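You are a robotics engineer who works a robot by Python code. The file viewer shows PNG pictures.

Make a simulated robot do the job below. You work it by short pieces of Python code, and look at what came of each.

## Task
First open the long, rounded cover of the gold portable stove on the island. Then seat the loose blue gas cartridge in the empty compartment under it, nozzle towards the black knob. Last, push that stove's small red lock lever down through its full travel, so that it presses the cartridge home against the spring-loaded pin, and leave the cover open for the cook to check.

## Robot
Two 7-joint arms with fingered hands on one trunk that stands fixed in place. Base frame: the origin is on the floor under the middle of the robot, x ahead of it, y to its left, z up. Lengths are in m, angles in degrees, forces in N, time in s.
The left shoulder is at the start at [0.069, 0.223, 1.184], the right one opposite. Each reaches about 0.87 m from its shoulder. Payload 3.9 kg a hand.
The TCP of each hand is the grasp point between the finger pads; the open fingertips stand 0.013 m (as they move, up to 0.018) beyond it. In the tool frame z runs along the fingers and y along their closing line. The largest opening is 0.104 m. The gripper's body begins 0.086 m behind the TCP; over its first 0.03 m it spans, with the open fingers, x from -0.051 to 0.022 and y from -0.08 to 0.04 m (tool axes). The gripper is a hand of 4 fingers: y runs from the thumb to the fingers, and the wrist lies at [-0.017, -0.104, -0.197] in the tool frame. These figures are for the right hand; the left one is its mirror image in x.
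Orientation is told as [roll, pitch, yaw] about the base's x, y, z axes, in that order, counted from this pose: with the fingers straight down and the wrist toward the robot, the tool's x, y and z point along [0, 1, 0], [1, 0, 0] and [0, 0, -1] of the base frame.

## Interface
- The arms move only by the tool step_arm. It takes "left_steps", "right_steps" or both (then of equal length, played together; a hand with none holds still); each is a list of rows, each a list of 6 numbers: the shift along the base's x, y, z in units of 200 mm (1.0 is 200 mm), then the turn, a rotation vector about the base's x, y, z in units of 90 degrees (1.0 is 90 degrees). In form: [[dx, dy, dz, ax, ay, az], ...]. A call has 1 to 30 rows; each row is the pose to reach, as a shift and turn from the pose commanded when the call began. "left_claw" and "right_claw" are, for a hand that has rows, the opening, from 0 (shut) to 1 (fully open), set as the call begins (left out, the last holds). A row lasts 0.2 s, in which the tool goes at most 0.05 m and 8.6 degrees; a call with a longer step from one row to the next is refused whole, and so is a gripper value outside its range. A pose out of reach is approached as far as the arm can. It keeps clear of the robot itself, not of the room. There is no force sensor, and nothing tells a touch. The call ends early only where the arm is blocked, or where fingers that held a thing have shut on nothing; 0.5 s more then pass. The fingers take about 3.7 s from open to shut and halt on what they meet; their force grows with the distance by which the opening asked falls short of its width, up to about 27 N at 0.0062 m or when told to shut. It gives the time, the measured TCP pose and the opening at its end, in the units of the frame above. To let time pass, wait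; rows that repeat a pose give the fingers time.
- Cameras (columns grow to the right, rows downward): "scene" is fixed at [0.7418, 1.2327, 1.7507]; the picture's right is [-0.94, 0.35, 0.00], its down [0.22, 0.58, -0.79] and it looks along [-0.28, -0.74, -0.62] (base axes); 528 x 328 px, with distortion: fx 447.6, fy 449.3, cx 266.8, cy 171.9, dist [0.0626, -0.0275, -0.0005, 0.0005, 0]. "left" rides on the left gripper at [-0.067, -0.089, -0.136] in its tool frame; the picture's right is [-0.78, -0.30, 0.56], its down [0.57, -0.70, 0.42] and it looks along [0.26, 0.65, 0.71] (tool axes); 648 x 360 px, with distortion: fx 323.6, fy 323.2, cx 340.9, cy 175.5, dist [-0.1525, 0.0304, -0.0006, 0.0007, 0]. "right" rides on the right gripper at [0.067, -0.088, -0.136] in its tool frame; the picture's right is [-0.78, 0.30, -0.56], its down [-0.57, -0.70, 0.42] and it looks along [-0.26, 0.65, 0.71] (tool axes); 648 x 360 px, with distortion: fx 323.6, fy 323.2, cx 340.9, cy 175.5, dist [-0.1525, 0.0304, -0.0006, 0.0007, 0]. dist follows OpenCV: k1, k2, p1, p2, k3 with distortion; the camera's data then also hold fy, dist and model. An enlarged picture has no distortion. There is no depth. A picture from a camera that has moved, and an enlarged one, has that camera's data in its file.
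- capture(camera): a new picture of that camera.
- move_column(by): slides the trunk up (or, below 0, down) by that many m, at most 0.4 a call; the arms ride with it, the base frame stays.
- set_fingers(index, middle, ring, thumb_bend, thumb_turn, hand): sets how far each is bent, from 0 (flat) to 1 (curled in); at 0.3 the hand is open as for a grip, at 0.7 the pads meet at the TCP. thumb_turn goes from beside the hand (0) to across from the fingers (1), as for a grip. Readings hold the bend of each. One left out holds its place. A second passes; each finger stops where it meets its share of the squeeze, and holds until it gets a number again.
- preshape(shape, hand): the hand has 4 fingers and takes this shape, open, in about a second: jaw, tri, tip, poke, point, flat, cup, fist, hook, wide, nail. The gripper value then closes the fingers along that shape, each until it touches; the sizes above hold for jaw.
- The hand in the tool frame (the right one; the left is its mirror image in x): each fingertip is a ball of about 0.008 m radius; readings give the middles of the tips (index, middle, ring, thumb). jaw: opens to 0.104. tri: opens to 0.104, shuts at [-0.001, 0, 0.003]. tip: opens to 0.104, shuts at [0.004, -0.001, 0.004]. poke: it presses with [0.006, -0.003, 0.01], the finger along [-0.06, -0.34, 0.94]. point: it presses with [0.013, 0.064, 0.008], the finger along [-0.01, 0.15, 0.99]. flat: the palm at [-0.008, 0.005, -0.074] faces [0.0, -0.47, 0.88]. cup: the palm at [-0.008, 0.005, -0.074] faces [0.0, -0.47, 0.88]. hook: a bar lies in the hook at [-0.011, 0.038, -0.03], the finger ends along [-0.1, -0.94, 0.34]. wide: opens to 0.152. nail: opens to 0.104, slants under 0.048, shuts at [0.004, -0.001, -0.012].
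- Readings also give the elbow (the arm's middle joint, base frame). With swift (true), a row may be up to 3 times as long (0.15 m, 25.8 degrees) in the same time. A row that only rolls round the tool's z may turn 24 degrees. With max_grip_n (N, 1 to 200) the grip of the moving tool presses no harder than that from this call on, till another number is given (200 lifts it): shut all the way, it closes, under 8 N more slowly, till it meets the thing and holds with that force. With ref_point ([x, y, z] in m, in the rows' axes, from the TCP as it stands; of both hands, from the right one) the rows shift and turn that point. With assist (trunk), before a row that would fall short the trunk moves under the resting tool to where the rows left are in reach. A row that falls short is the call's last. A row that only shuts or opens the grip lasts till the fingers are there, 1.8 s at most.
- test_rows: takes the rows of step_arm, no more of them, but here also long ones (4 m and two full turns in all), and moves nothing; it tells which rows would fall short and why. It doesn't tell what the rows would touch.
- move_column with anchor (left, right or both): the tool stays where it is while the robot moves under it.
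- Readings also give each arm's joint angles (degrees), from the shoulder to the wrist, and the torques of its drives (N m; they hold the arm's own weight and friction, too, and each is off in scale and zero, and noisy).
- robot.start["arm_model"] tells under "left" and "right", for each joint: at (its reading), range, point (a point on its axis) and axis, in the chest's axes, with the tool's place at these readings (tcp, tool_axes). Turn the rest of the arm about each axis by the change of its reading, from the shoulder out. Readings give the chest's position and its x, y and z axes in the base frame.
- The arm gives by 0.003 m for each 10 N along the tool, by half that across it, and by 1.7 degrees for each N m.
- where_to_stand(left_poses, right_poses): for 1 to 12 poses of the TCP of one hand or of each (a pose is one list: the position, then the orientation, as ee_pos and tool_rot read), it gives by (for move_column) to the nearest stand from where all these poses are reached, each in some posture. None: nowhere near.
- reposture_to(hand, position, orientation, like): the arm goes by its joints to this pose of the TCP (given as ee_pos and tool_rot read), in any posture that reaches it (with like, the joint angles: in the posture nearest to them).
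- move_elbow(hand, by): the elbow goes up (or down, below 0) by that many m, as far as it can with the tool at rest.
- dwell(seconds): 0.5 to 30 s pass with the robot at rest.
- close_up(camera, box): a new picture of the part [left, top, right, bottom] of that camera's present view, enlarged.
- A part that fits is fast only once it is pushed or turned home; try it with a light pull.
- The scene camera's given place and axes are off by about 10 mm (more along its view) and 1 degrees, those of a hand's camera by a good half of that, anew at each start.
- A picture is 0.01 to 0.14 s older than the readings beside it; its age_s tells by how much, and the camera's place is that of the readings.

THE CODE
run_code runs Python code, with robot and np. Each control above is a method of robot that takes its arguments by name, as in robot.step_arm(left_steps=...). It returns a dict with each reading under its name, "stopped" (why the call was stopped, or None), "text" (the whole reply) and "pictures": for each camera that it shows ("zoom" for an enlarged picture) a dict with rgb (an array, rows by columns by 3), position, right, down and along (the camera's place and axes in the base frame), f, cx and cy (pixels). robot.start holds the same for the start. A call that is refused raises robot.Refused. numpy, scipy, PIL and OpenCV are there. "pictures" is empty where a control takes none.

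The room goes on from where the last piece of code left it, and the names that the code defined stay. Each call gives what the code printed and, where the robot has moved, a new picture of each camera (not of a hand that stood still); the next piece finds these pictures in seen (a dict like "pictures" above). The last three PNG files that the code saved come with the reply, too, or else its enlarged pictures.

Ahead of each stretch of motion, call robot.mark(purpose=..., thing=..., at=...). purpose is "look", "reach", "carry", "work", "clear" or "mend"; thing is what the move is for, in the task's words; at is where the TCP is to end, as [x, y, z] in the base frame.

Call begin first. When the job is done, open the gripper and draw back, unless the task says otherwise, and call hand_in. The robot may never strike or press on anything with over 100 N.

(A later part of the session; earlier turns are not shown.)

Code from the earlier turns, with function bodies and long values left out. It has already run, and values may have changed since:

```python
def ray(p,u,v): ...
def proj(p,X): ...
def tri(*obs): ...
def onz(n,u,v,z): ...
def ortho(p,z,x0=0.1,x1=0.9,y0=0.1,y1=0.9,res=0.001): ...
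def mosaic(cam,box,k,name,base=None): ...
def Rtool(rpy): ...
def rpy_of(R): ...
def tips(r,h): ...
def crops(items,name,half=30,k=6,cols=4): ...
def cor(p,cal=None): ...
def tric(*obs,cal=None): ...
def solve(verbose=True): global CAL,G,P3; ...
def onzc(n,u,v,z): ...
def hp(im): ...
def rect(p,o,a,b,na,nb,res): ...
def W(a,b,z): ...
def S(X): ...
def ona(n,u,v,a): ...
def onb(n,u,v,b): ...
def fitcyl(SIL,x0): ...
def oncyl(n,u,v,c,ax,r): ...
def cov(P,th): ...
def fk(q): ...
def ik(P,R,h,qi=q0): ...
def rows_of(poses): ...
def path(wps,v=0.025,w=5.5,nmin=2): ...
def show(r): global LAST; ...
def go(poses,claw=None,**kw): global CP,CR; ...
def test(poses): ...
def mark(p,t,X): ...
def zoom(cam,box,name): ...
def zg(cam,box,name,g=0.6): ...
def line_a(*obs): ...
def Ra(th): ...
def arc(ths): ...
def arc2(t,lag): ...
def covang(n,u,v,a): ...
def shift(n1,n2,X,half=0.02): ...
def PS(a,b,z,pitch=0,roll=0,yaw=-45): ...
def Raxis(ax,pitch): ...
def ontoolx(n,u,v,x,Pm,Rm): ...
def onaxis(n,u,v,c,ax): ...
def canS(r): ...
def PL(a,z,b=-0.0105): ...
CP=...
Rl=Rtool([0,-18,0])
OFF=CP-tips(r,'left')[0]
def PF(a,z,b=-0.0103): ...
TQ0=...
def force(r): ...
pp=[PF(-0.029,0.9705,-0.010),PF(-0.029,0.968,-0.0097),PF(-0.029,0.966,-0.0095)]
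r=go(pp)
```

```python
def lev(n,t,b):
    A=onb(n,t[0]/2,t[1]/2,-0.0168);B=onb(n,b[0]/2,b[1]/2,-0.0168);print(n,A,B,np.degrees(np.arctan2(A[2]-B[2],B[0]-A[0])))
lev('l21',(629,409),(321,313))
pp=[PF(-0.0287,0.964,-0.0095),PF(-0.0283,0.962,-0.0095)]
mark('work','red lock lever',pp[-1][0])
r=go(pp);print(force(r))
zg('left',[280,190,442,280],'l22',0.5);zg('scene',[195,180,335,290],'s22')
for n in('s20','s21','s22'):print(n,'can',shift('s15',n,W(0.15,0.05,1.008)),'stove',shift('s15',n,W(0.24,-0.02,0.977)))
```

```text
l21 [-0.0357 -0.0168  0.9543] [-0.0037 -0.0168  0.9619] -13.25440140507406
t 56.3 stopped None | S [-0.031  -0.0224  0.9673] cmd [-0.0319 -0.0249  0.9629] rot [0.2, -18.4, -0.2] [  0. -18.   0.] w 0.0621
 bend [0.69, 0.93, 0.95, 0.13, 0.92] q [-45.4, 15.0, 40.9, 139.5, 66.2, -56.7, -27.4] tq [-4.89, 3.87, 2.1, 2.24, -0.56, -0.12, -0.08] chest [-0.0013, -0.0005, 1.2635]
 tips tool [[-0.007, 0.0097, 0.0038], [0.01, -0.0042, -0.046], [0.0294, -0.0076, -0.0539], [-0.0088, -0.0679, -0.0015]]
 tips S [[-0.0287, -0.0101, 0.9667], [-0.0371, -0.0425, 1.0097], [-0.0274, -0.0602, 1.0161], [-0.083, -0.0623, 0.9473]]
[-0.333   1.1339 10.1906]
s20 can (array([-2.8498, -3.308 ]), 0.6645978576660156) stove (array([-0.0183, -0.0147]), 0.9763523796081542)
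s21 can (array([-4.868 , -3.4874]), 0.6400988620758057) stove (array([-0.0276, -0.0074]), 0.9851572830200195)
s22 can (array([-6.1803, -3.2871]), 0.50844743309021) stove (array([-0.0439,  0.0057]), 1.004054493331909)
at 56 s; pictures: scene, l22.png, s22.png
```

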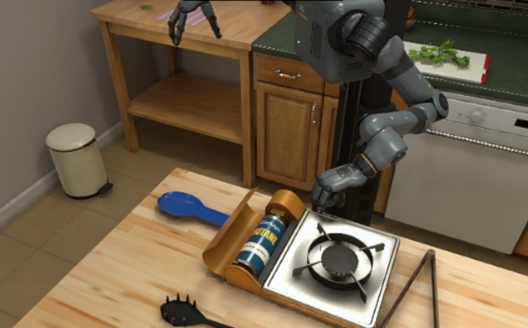

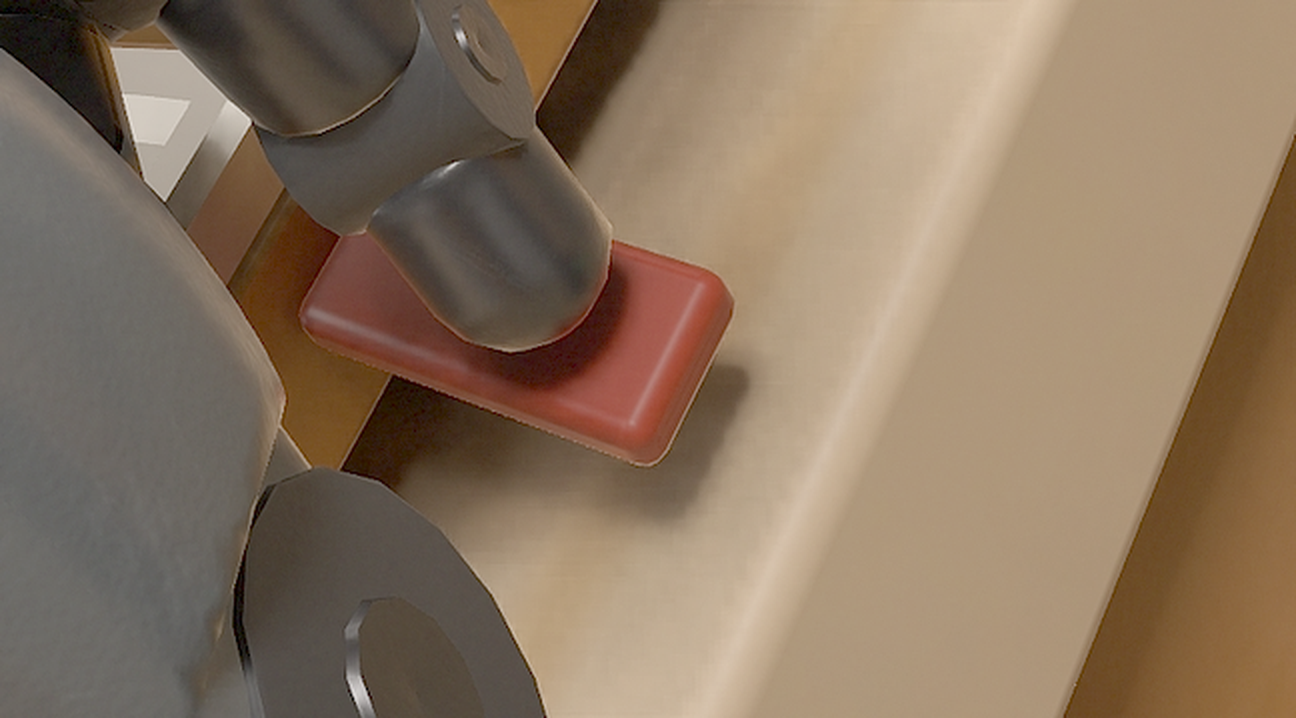

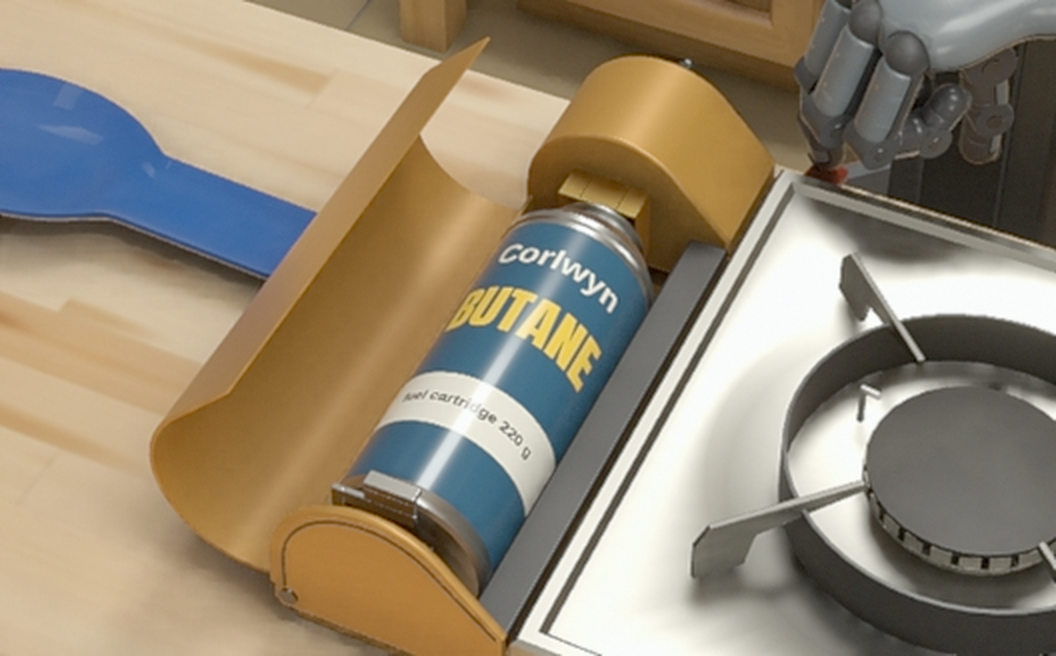

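```python
lev('l22',(634,426),(311,310))
pp=[PF(-0.0279,0.960,-0.0095),PF(-0.0275,0.9575,-0.0095)]
mark('work','red lock lever',pp[-1][0])
r=go(pp);print(force(r))
zg('left',[280,190,442,280],'l23',0.5);zg('scene',[195,180,335,290],'s23')
for n in('s23',):print(n,'can',shift('s22',n,W(0.15,0.05,1.008)),'stove',shift('s15',n,W(0.24,-0.02,0.977)))
```

```text
l22 [-0.0326 -0.0168  0.9483] [-0.0014 -0.0168  0.9595] -19.87983881518838
t 57.2 stopped None | S [-0.0322 -0.0232  0.9663] cmd [-0.0311 -0.0249  0.9584] rot [0.2, -18.9, -0.2] [  0. -18.   0.] w 0.0621
 bend [0.7, 0.93, 0.95, 0.23, 0.92] q [-45.3, 14.9, 40.8, 139.1, 66.5, -56.3, -28.0] tq [-6.48, 3.07, 0.78, -0.12, -1.08, -0.83, -0.17] chest [-0.0017, -0.0018, 1.2635]
 tips tool [[-0.0078, 0.0099, 0.0026], [0.01, -0.0042, -0.046], [0.0294, -0.0076, -0.0539], [-0.0094, -0.0669, -0.0007]]
 tips S [[-0.0306, -0.0105, 0.967], [-0.0386, -0.0435, 1.0085], [-0.0289, -0.0613, 1.0149], [-0.0837, -0.0616, 0.9453]]
[-0.3039  0.4702 16.5888]
s23 can (array([0.0147, 0.0014]), 1.0603005200386046) stove (array([-0.0194,  0.0076]), 1.030150841999054)
at 57 s; pictures: scene, l23.png, s23.png
```

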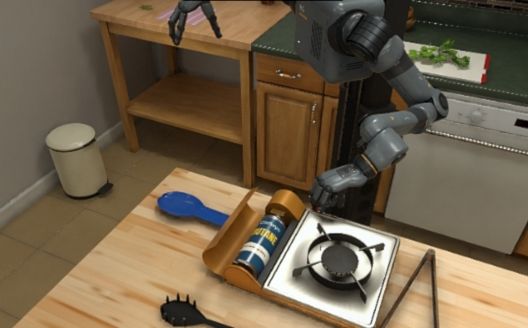

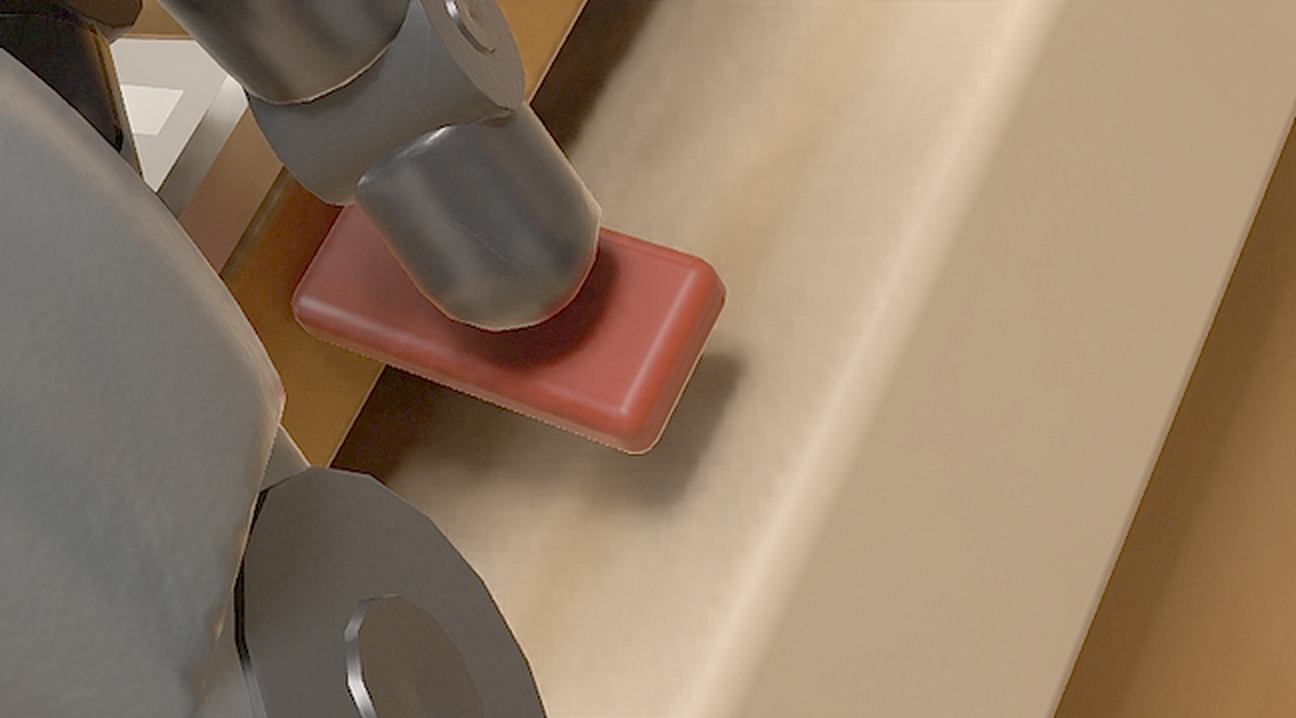

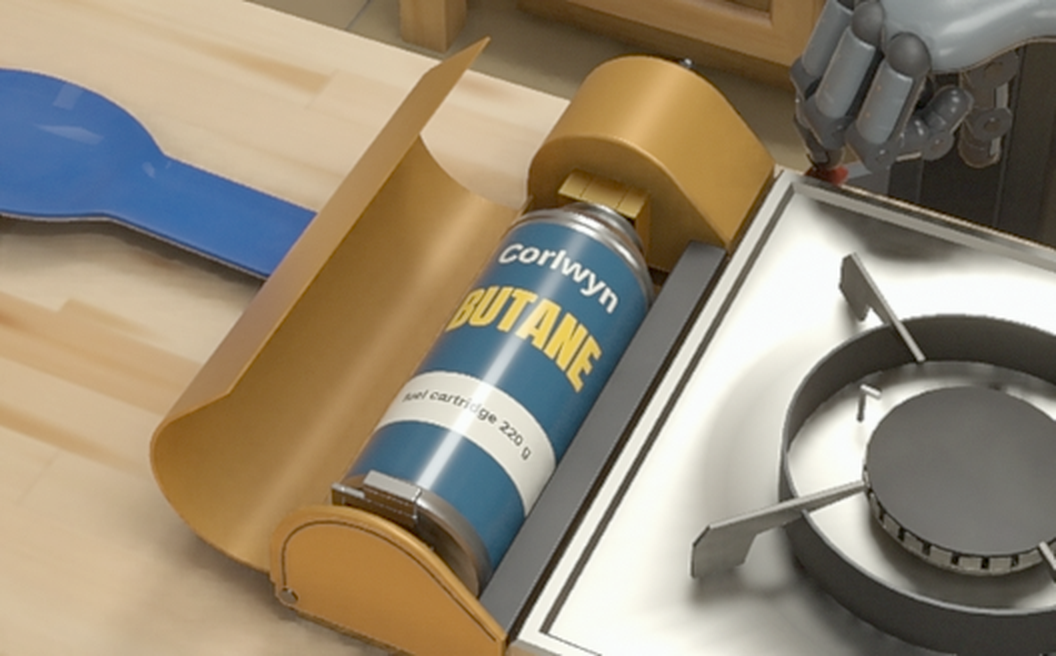

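```python
pp=path([PF(-0.031,0.985),PF(-0.028,1.04),PS(0.07,0.01,1.16,-2,0,-18)],v=0.022);test(pp)
mark('clear','red lock lever',pp[-1][0])
r=go(pp)
r=robot.preshape(shape='jaw',hand='left');show(r)
zg('scene',[195,180,335,290],'s24');zg('left',[330,190,630,360],'l24')
for n in('s24',):print(n,'can',shift('s23',n,W(0.15,0.05,1.008)),'stove',shift('S0',n,W(0.24,-0.02,0.977)))
```

```text
left hand would fall short: row 6 (row 6: joint 4, 6 at its end (1 is at the shoulder); short by 0.011 m and 0.0 degrees; another posture of the arm reaches the last pose; with assist the robot looks for a place from which the rows are in reach)
left fingertips at the last pose, as now bent (base frame): [[0.408, 0.521, 1.157], [0.399, 0.544, 1.205], [0.402, 0.563, 1.213], [0.334, 0.544, 1.158]]
t 59.1 stopped None | S [-0.0293 -0.026   1.041 ] cmd [0.07 0.01 1.16] rot [0.0, -18.1, -0.1] [ -0.  -2. -18.] w 0.0646
 bend [0.68, 0.93, 0.95, 0.16, 0.92] q [-66.6, 37.7, 50.7, 144.0, 79.9, -39.2, -12.1] tq [-4.16, 3.04, 6.8, 2.2, -0.81, 1.0, 0.08] chest [0.0006, 0.0008, 1.2633]
 tips tool [[-0.0081, 0.0118, 0.0037], [0.01, -0.0042, -0.046], [0.0294, -0.0076, -0.0539], [-0.0076, -0.0679, -0.0022]]
 tips S [[-0.0263, -0.0115, 1.0411], [-0.0351, -0.046, 1.0834], [-0.0254, -0.0638, 1.0899], [-0.0807, -0.0669, 1.022]]
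t 60.0 stopped None | S [-0.0281 -0.0249  1.0413] cmd [0.07 0.01 1.16] rot [-0.1, -18.0, -0.1] [ -0.  -2. -18.] w 0.1018
 bend [0.32, 0.32, 0.34, 0.34, 0.97] q [-66.5, 37.8, 50.6, 143.9, 79.7, -39.2, -11.9] tq [-4.39, 3.41, 7.24, 2.34, -0.83, 1.07, 0.12] chest [0.0002, -0.0001, 1.2626]
 tips tool [[-0.0117, 0.0567, 0.0031], [0.0113, 0.0577, 0.0043], [0.0338, 0.0529, 0.0017], [-0.0002, -0.0611, 0.0012]]
 tips S [[0.0023, 0.0222, 1.0559], [0.0195, 0.007, 1.055], [0.0317, -0.0127, 1.056], [-0.069, -0.0656, 1.0213]]
s24 can (array([ 0.0175, -0.0097]), 1.0750248121261596) stove (array([-0.0362,  0.1649]), 0.4501599190711975)
at 60 s; pictures: scene, left, s24.png, l24.png
```

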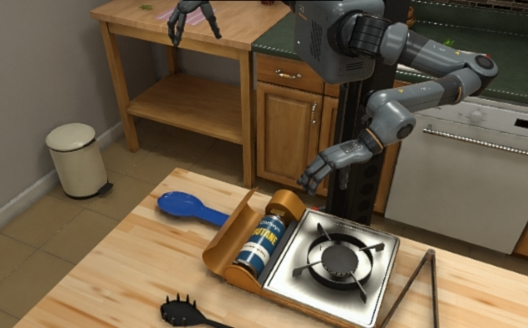

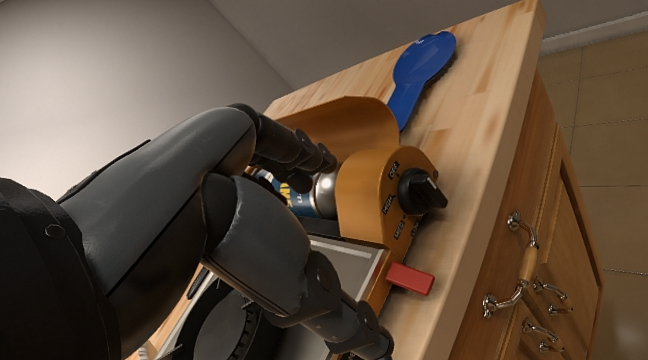

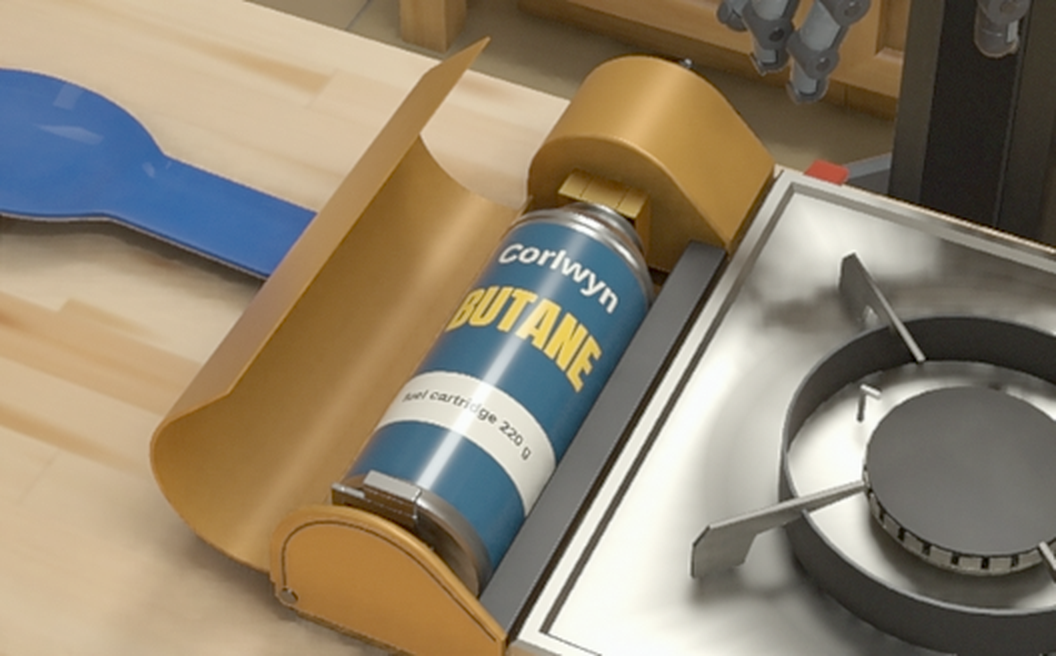

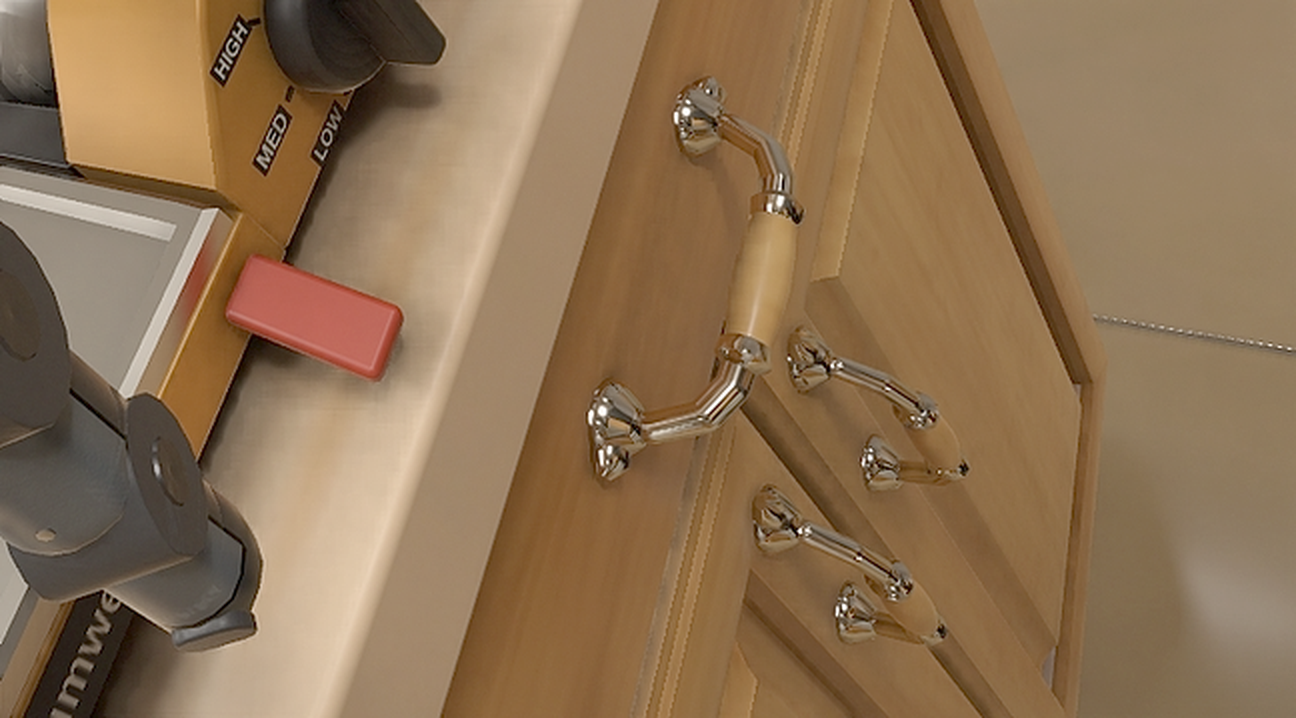

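```python
CP=np.array(r['left_ee_pos']);CR=Rtool(r['left_tool_rot'])
pp=path([PS(0.03,0.0,1.085,-8,0,-10),PS(0.10,0.04,1.20,0,0,-22)],v=0.025)
t=robot.test_rows(left_steps=rows_of(pp))['text'];print(t)
if t.startswith('every row'):
    mark('clear','red lock lever',pp[-1][0])
    r=go(pp)
    u,v=proj(cor(dict(r['pictures']['left'] if 'left' in r['pictures'] else robot.capture(camera='left')['pictures']['left'],cam='left')),W(0.07,0.05,0.98))[0]
    zg('left',[u-54,min(v-30,300),u+54,min(v+30,360)],'l25');zg('scene',[195,180,335,290],'s25')
    print('can',shift('s23','s25',W(0.15,0.05,1.008)))
```

```text
every row is in reach
left fingertips at the last pose, as now bent (base frame): [[0.488, 0.501, 1.195], [0.497, 0.522, 1.195], [0.503, 0.545, 1.197], [0.384, 0.556, 1.198]]
t 62.6 stopped None | S [0.1023 0.0408 1.2016] cmd [0.1  0.04 1.2 ] rot [-0.3, -0.1, -22.2] [  0.   0. -22.] w 0.1023
 bend [0.33, 0.3, 0.3, 0.34, 0.98] q [-32.1, 86.3, 54.4, 102.6, 106.8, -78.2, -18.3] tq [6.51, 10.06, 9.63, -0.87, -0.73, 0.85, 0.18] chest [-0.0004, 0.0014, 1.2607]
 tips tool [[-0.0125, 0.0536, 0.0039], [0.0117, 0.0607, 0.005], [0.0356, 0.0595, 0.0003], [0.0003, -0.0603, 0.0009]]
 tips S [[0.1115, 0.0951, 1.1979], [0.1366, 0.0922, 1.1966], [0.1582, 0.0819, 1.2012], [0.0792, -0.0149, 1.2006]]
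can (array([ 0.0184, -0.0225]), 1.0743615243911744)
at 63 s; pictures: scene, left, l25.png, s25.png
```

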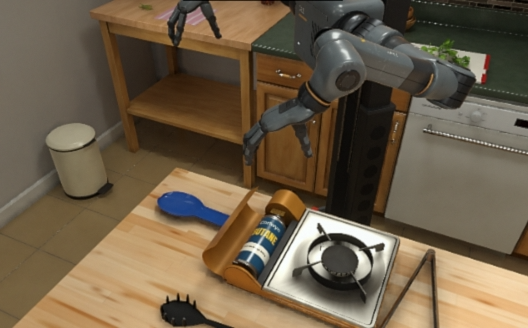

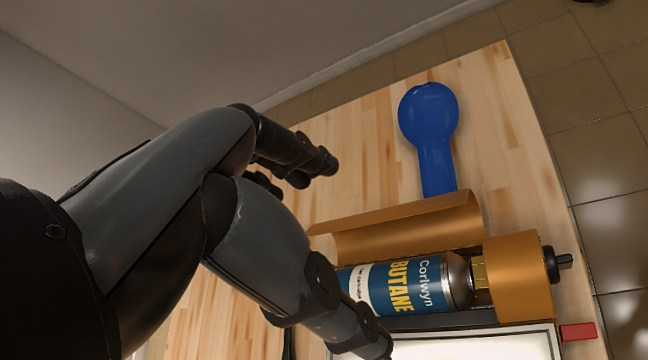

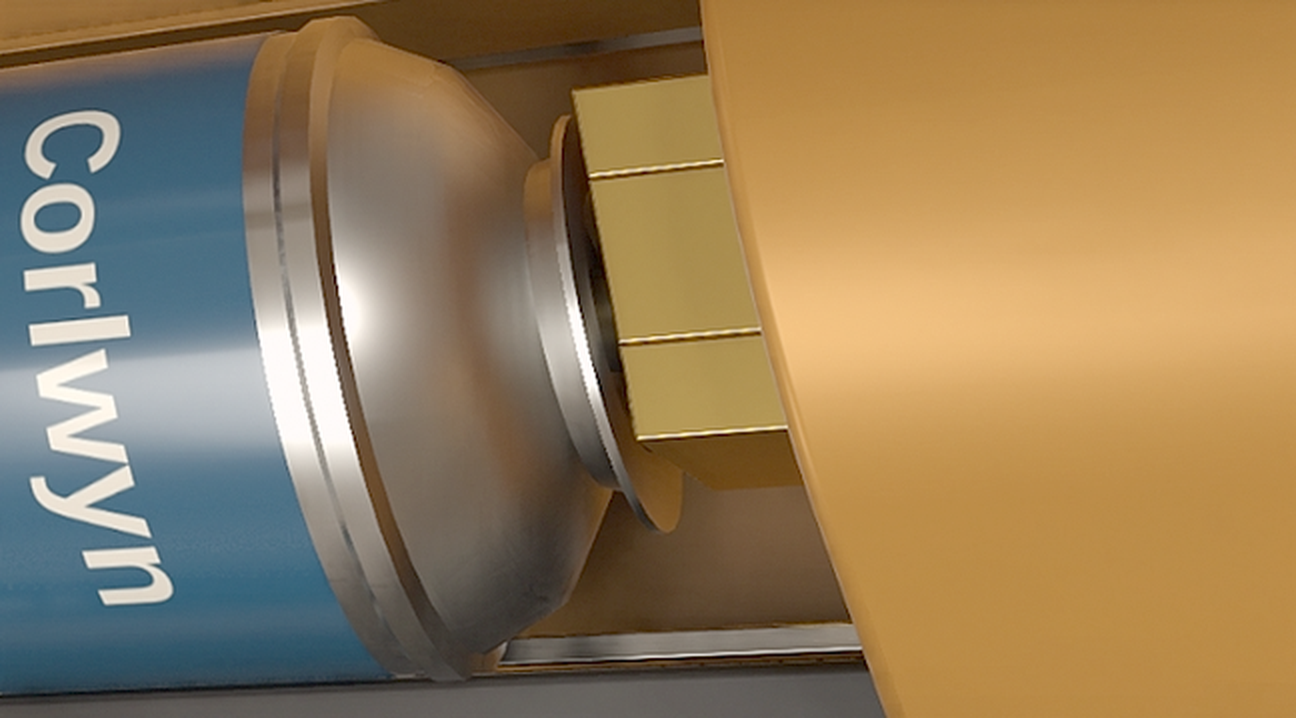

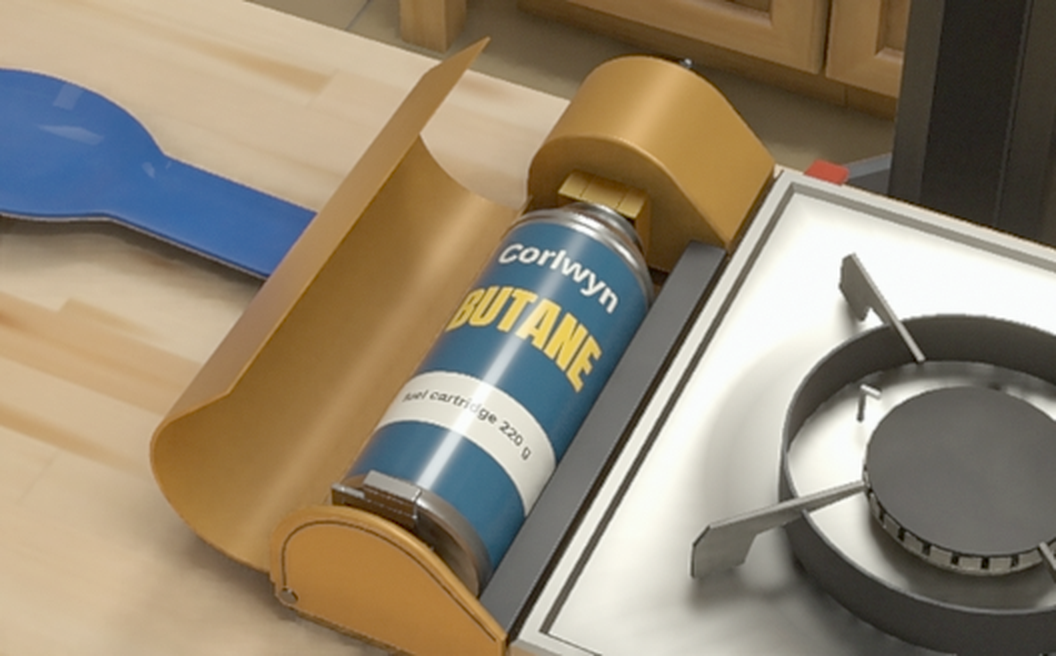

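Request:
hand_in()

```text
Handed in.
```

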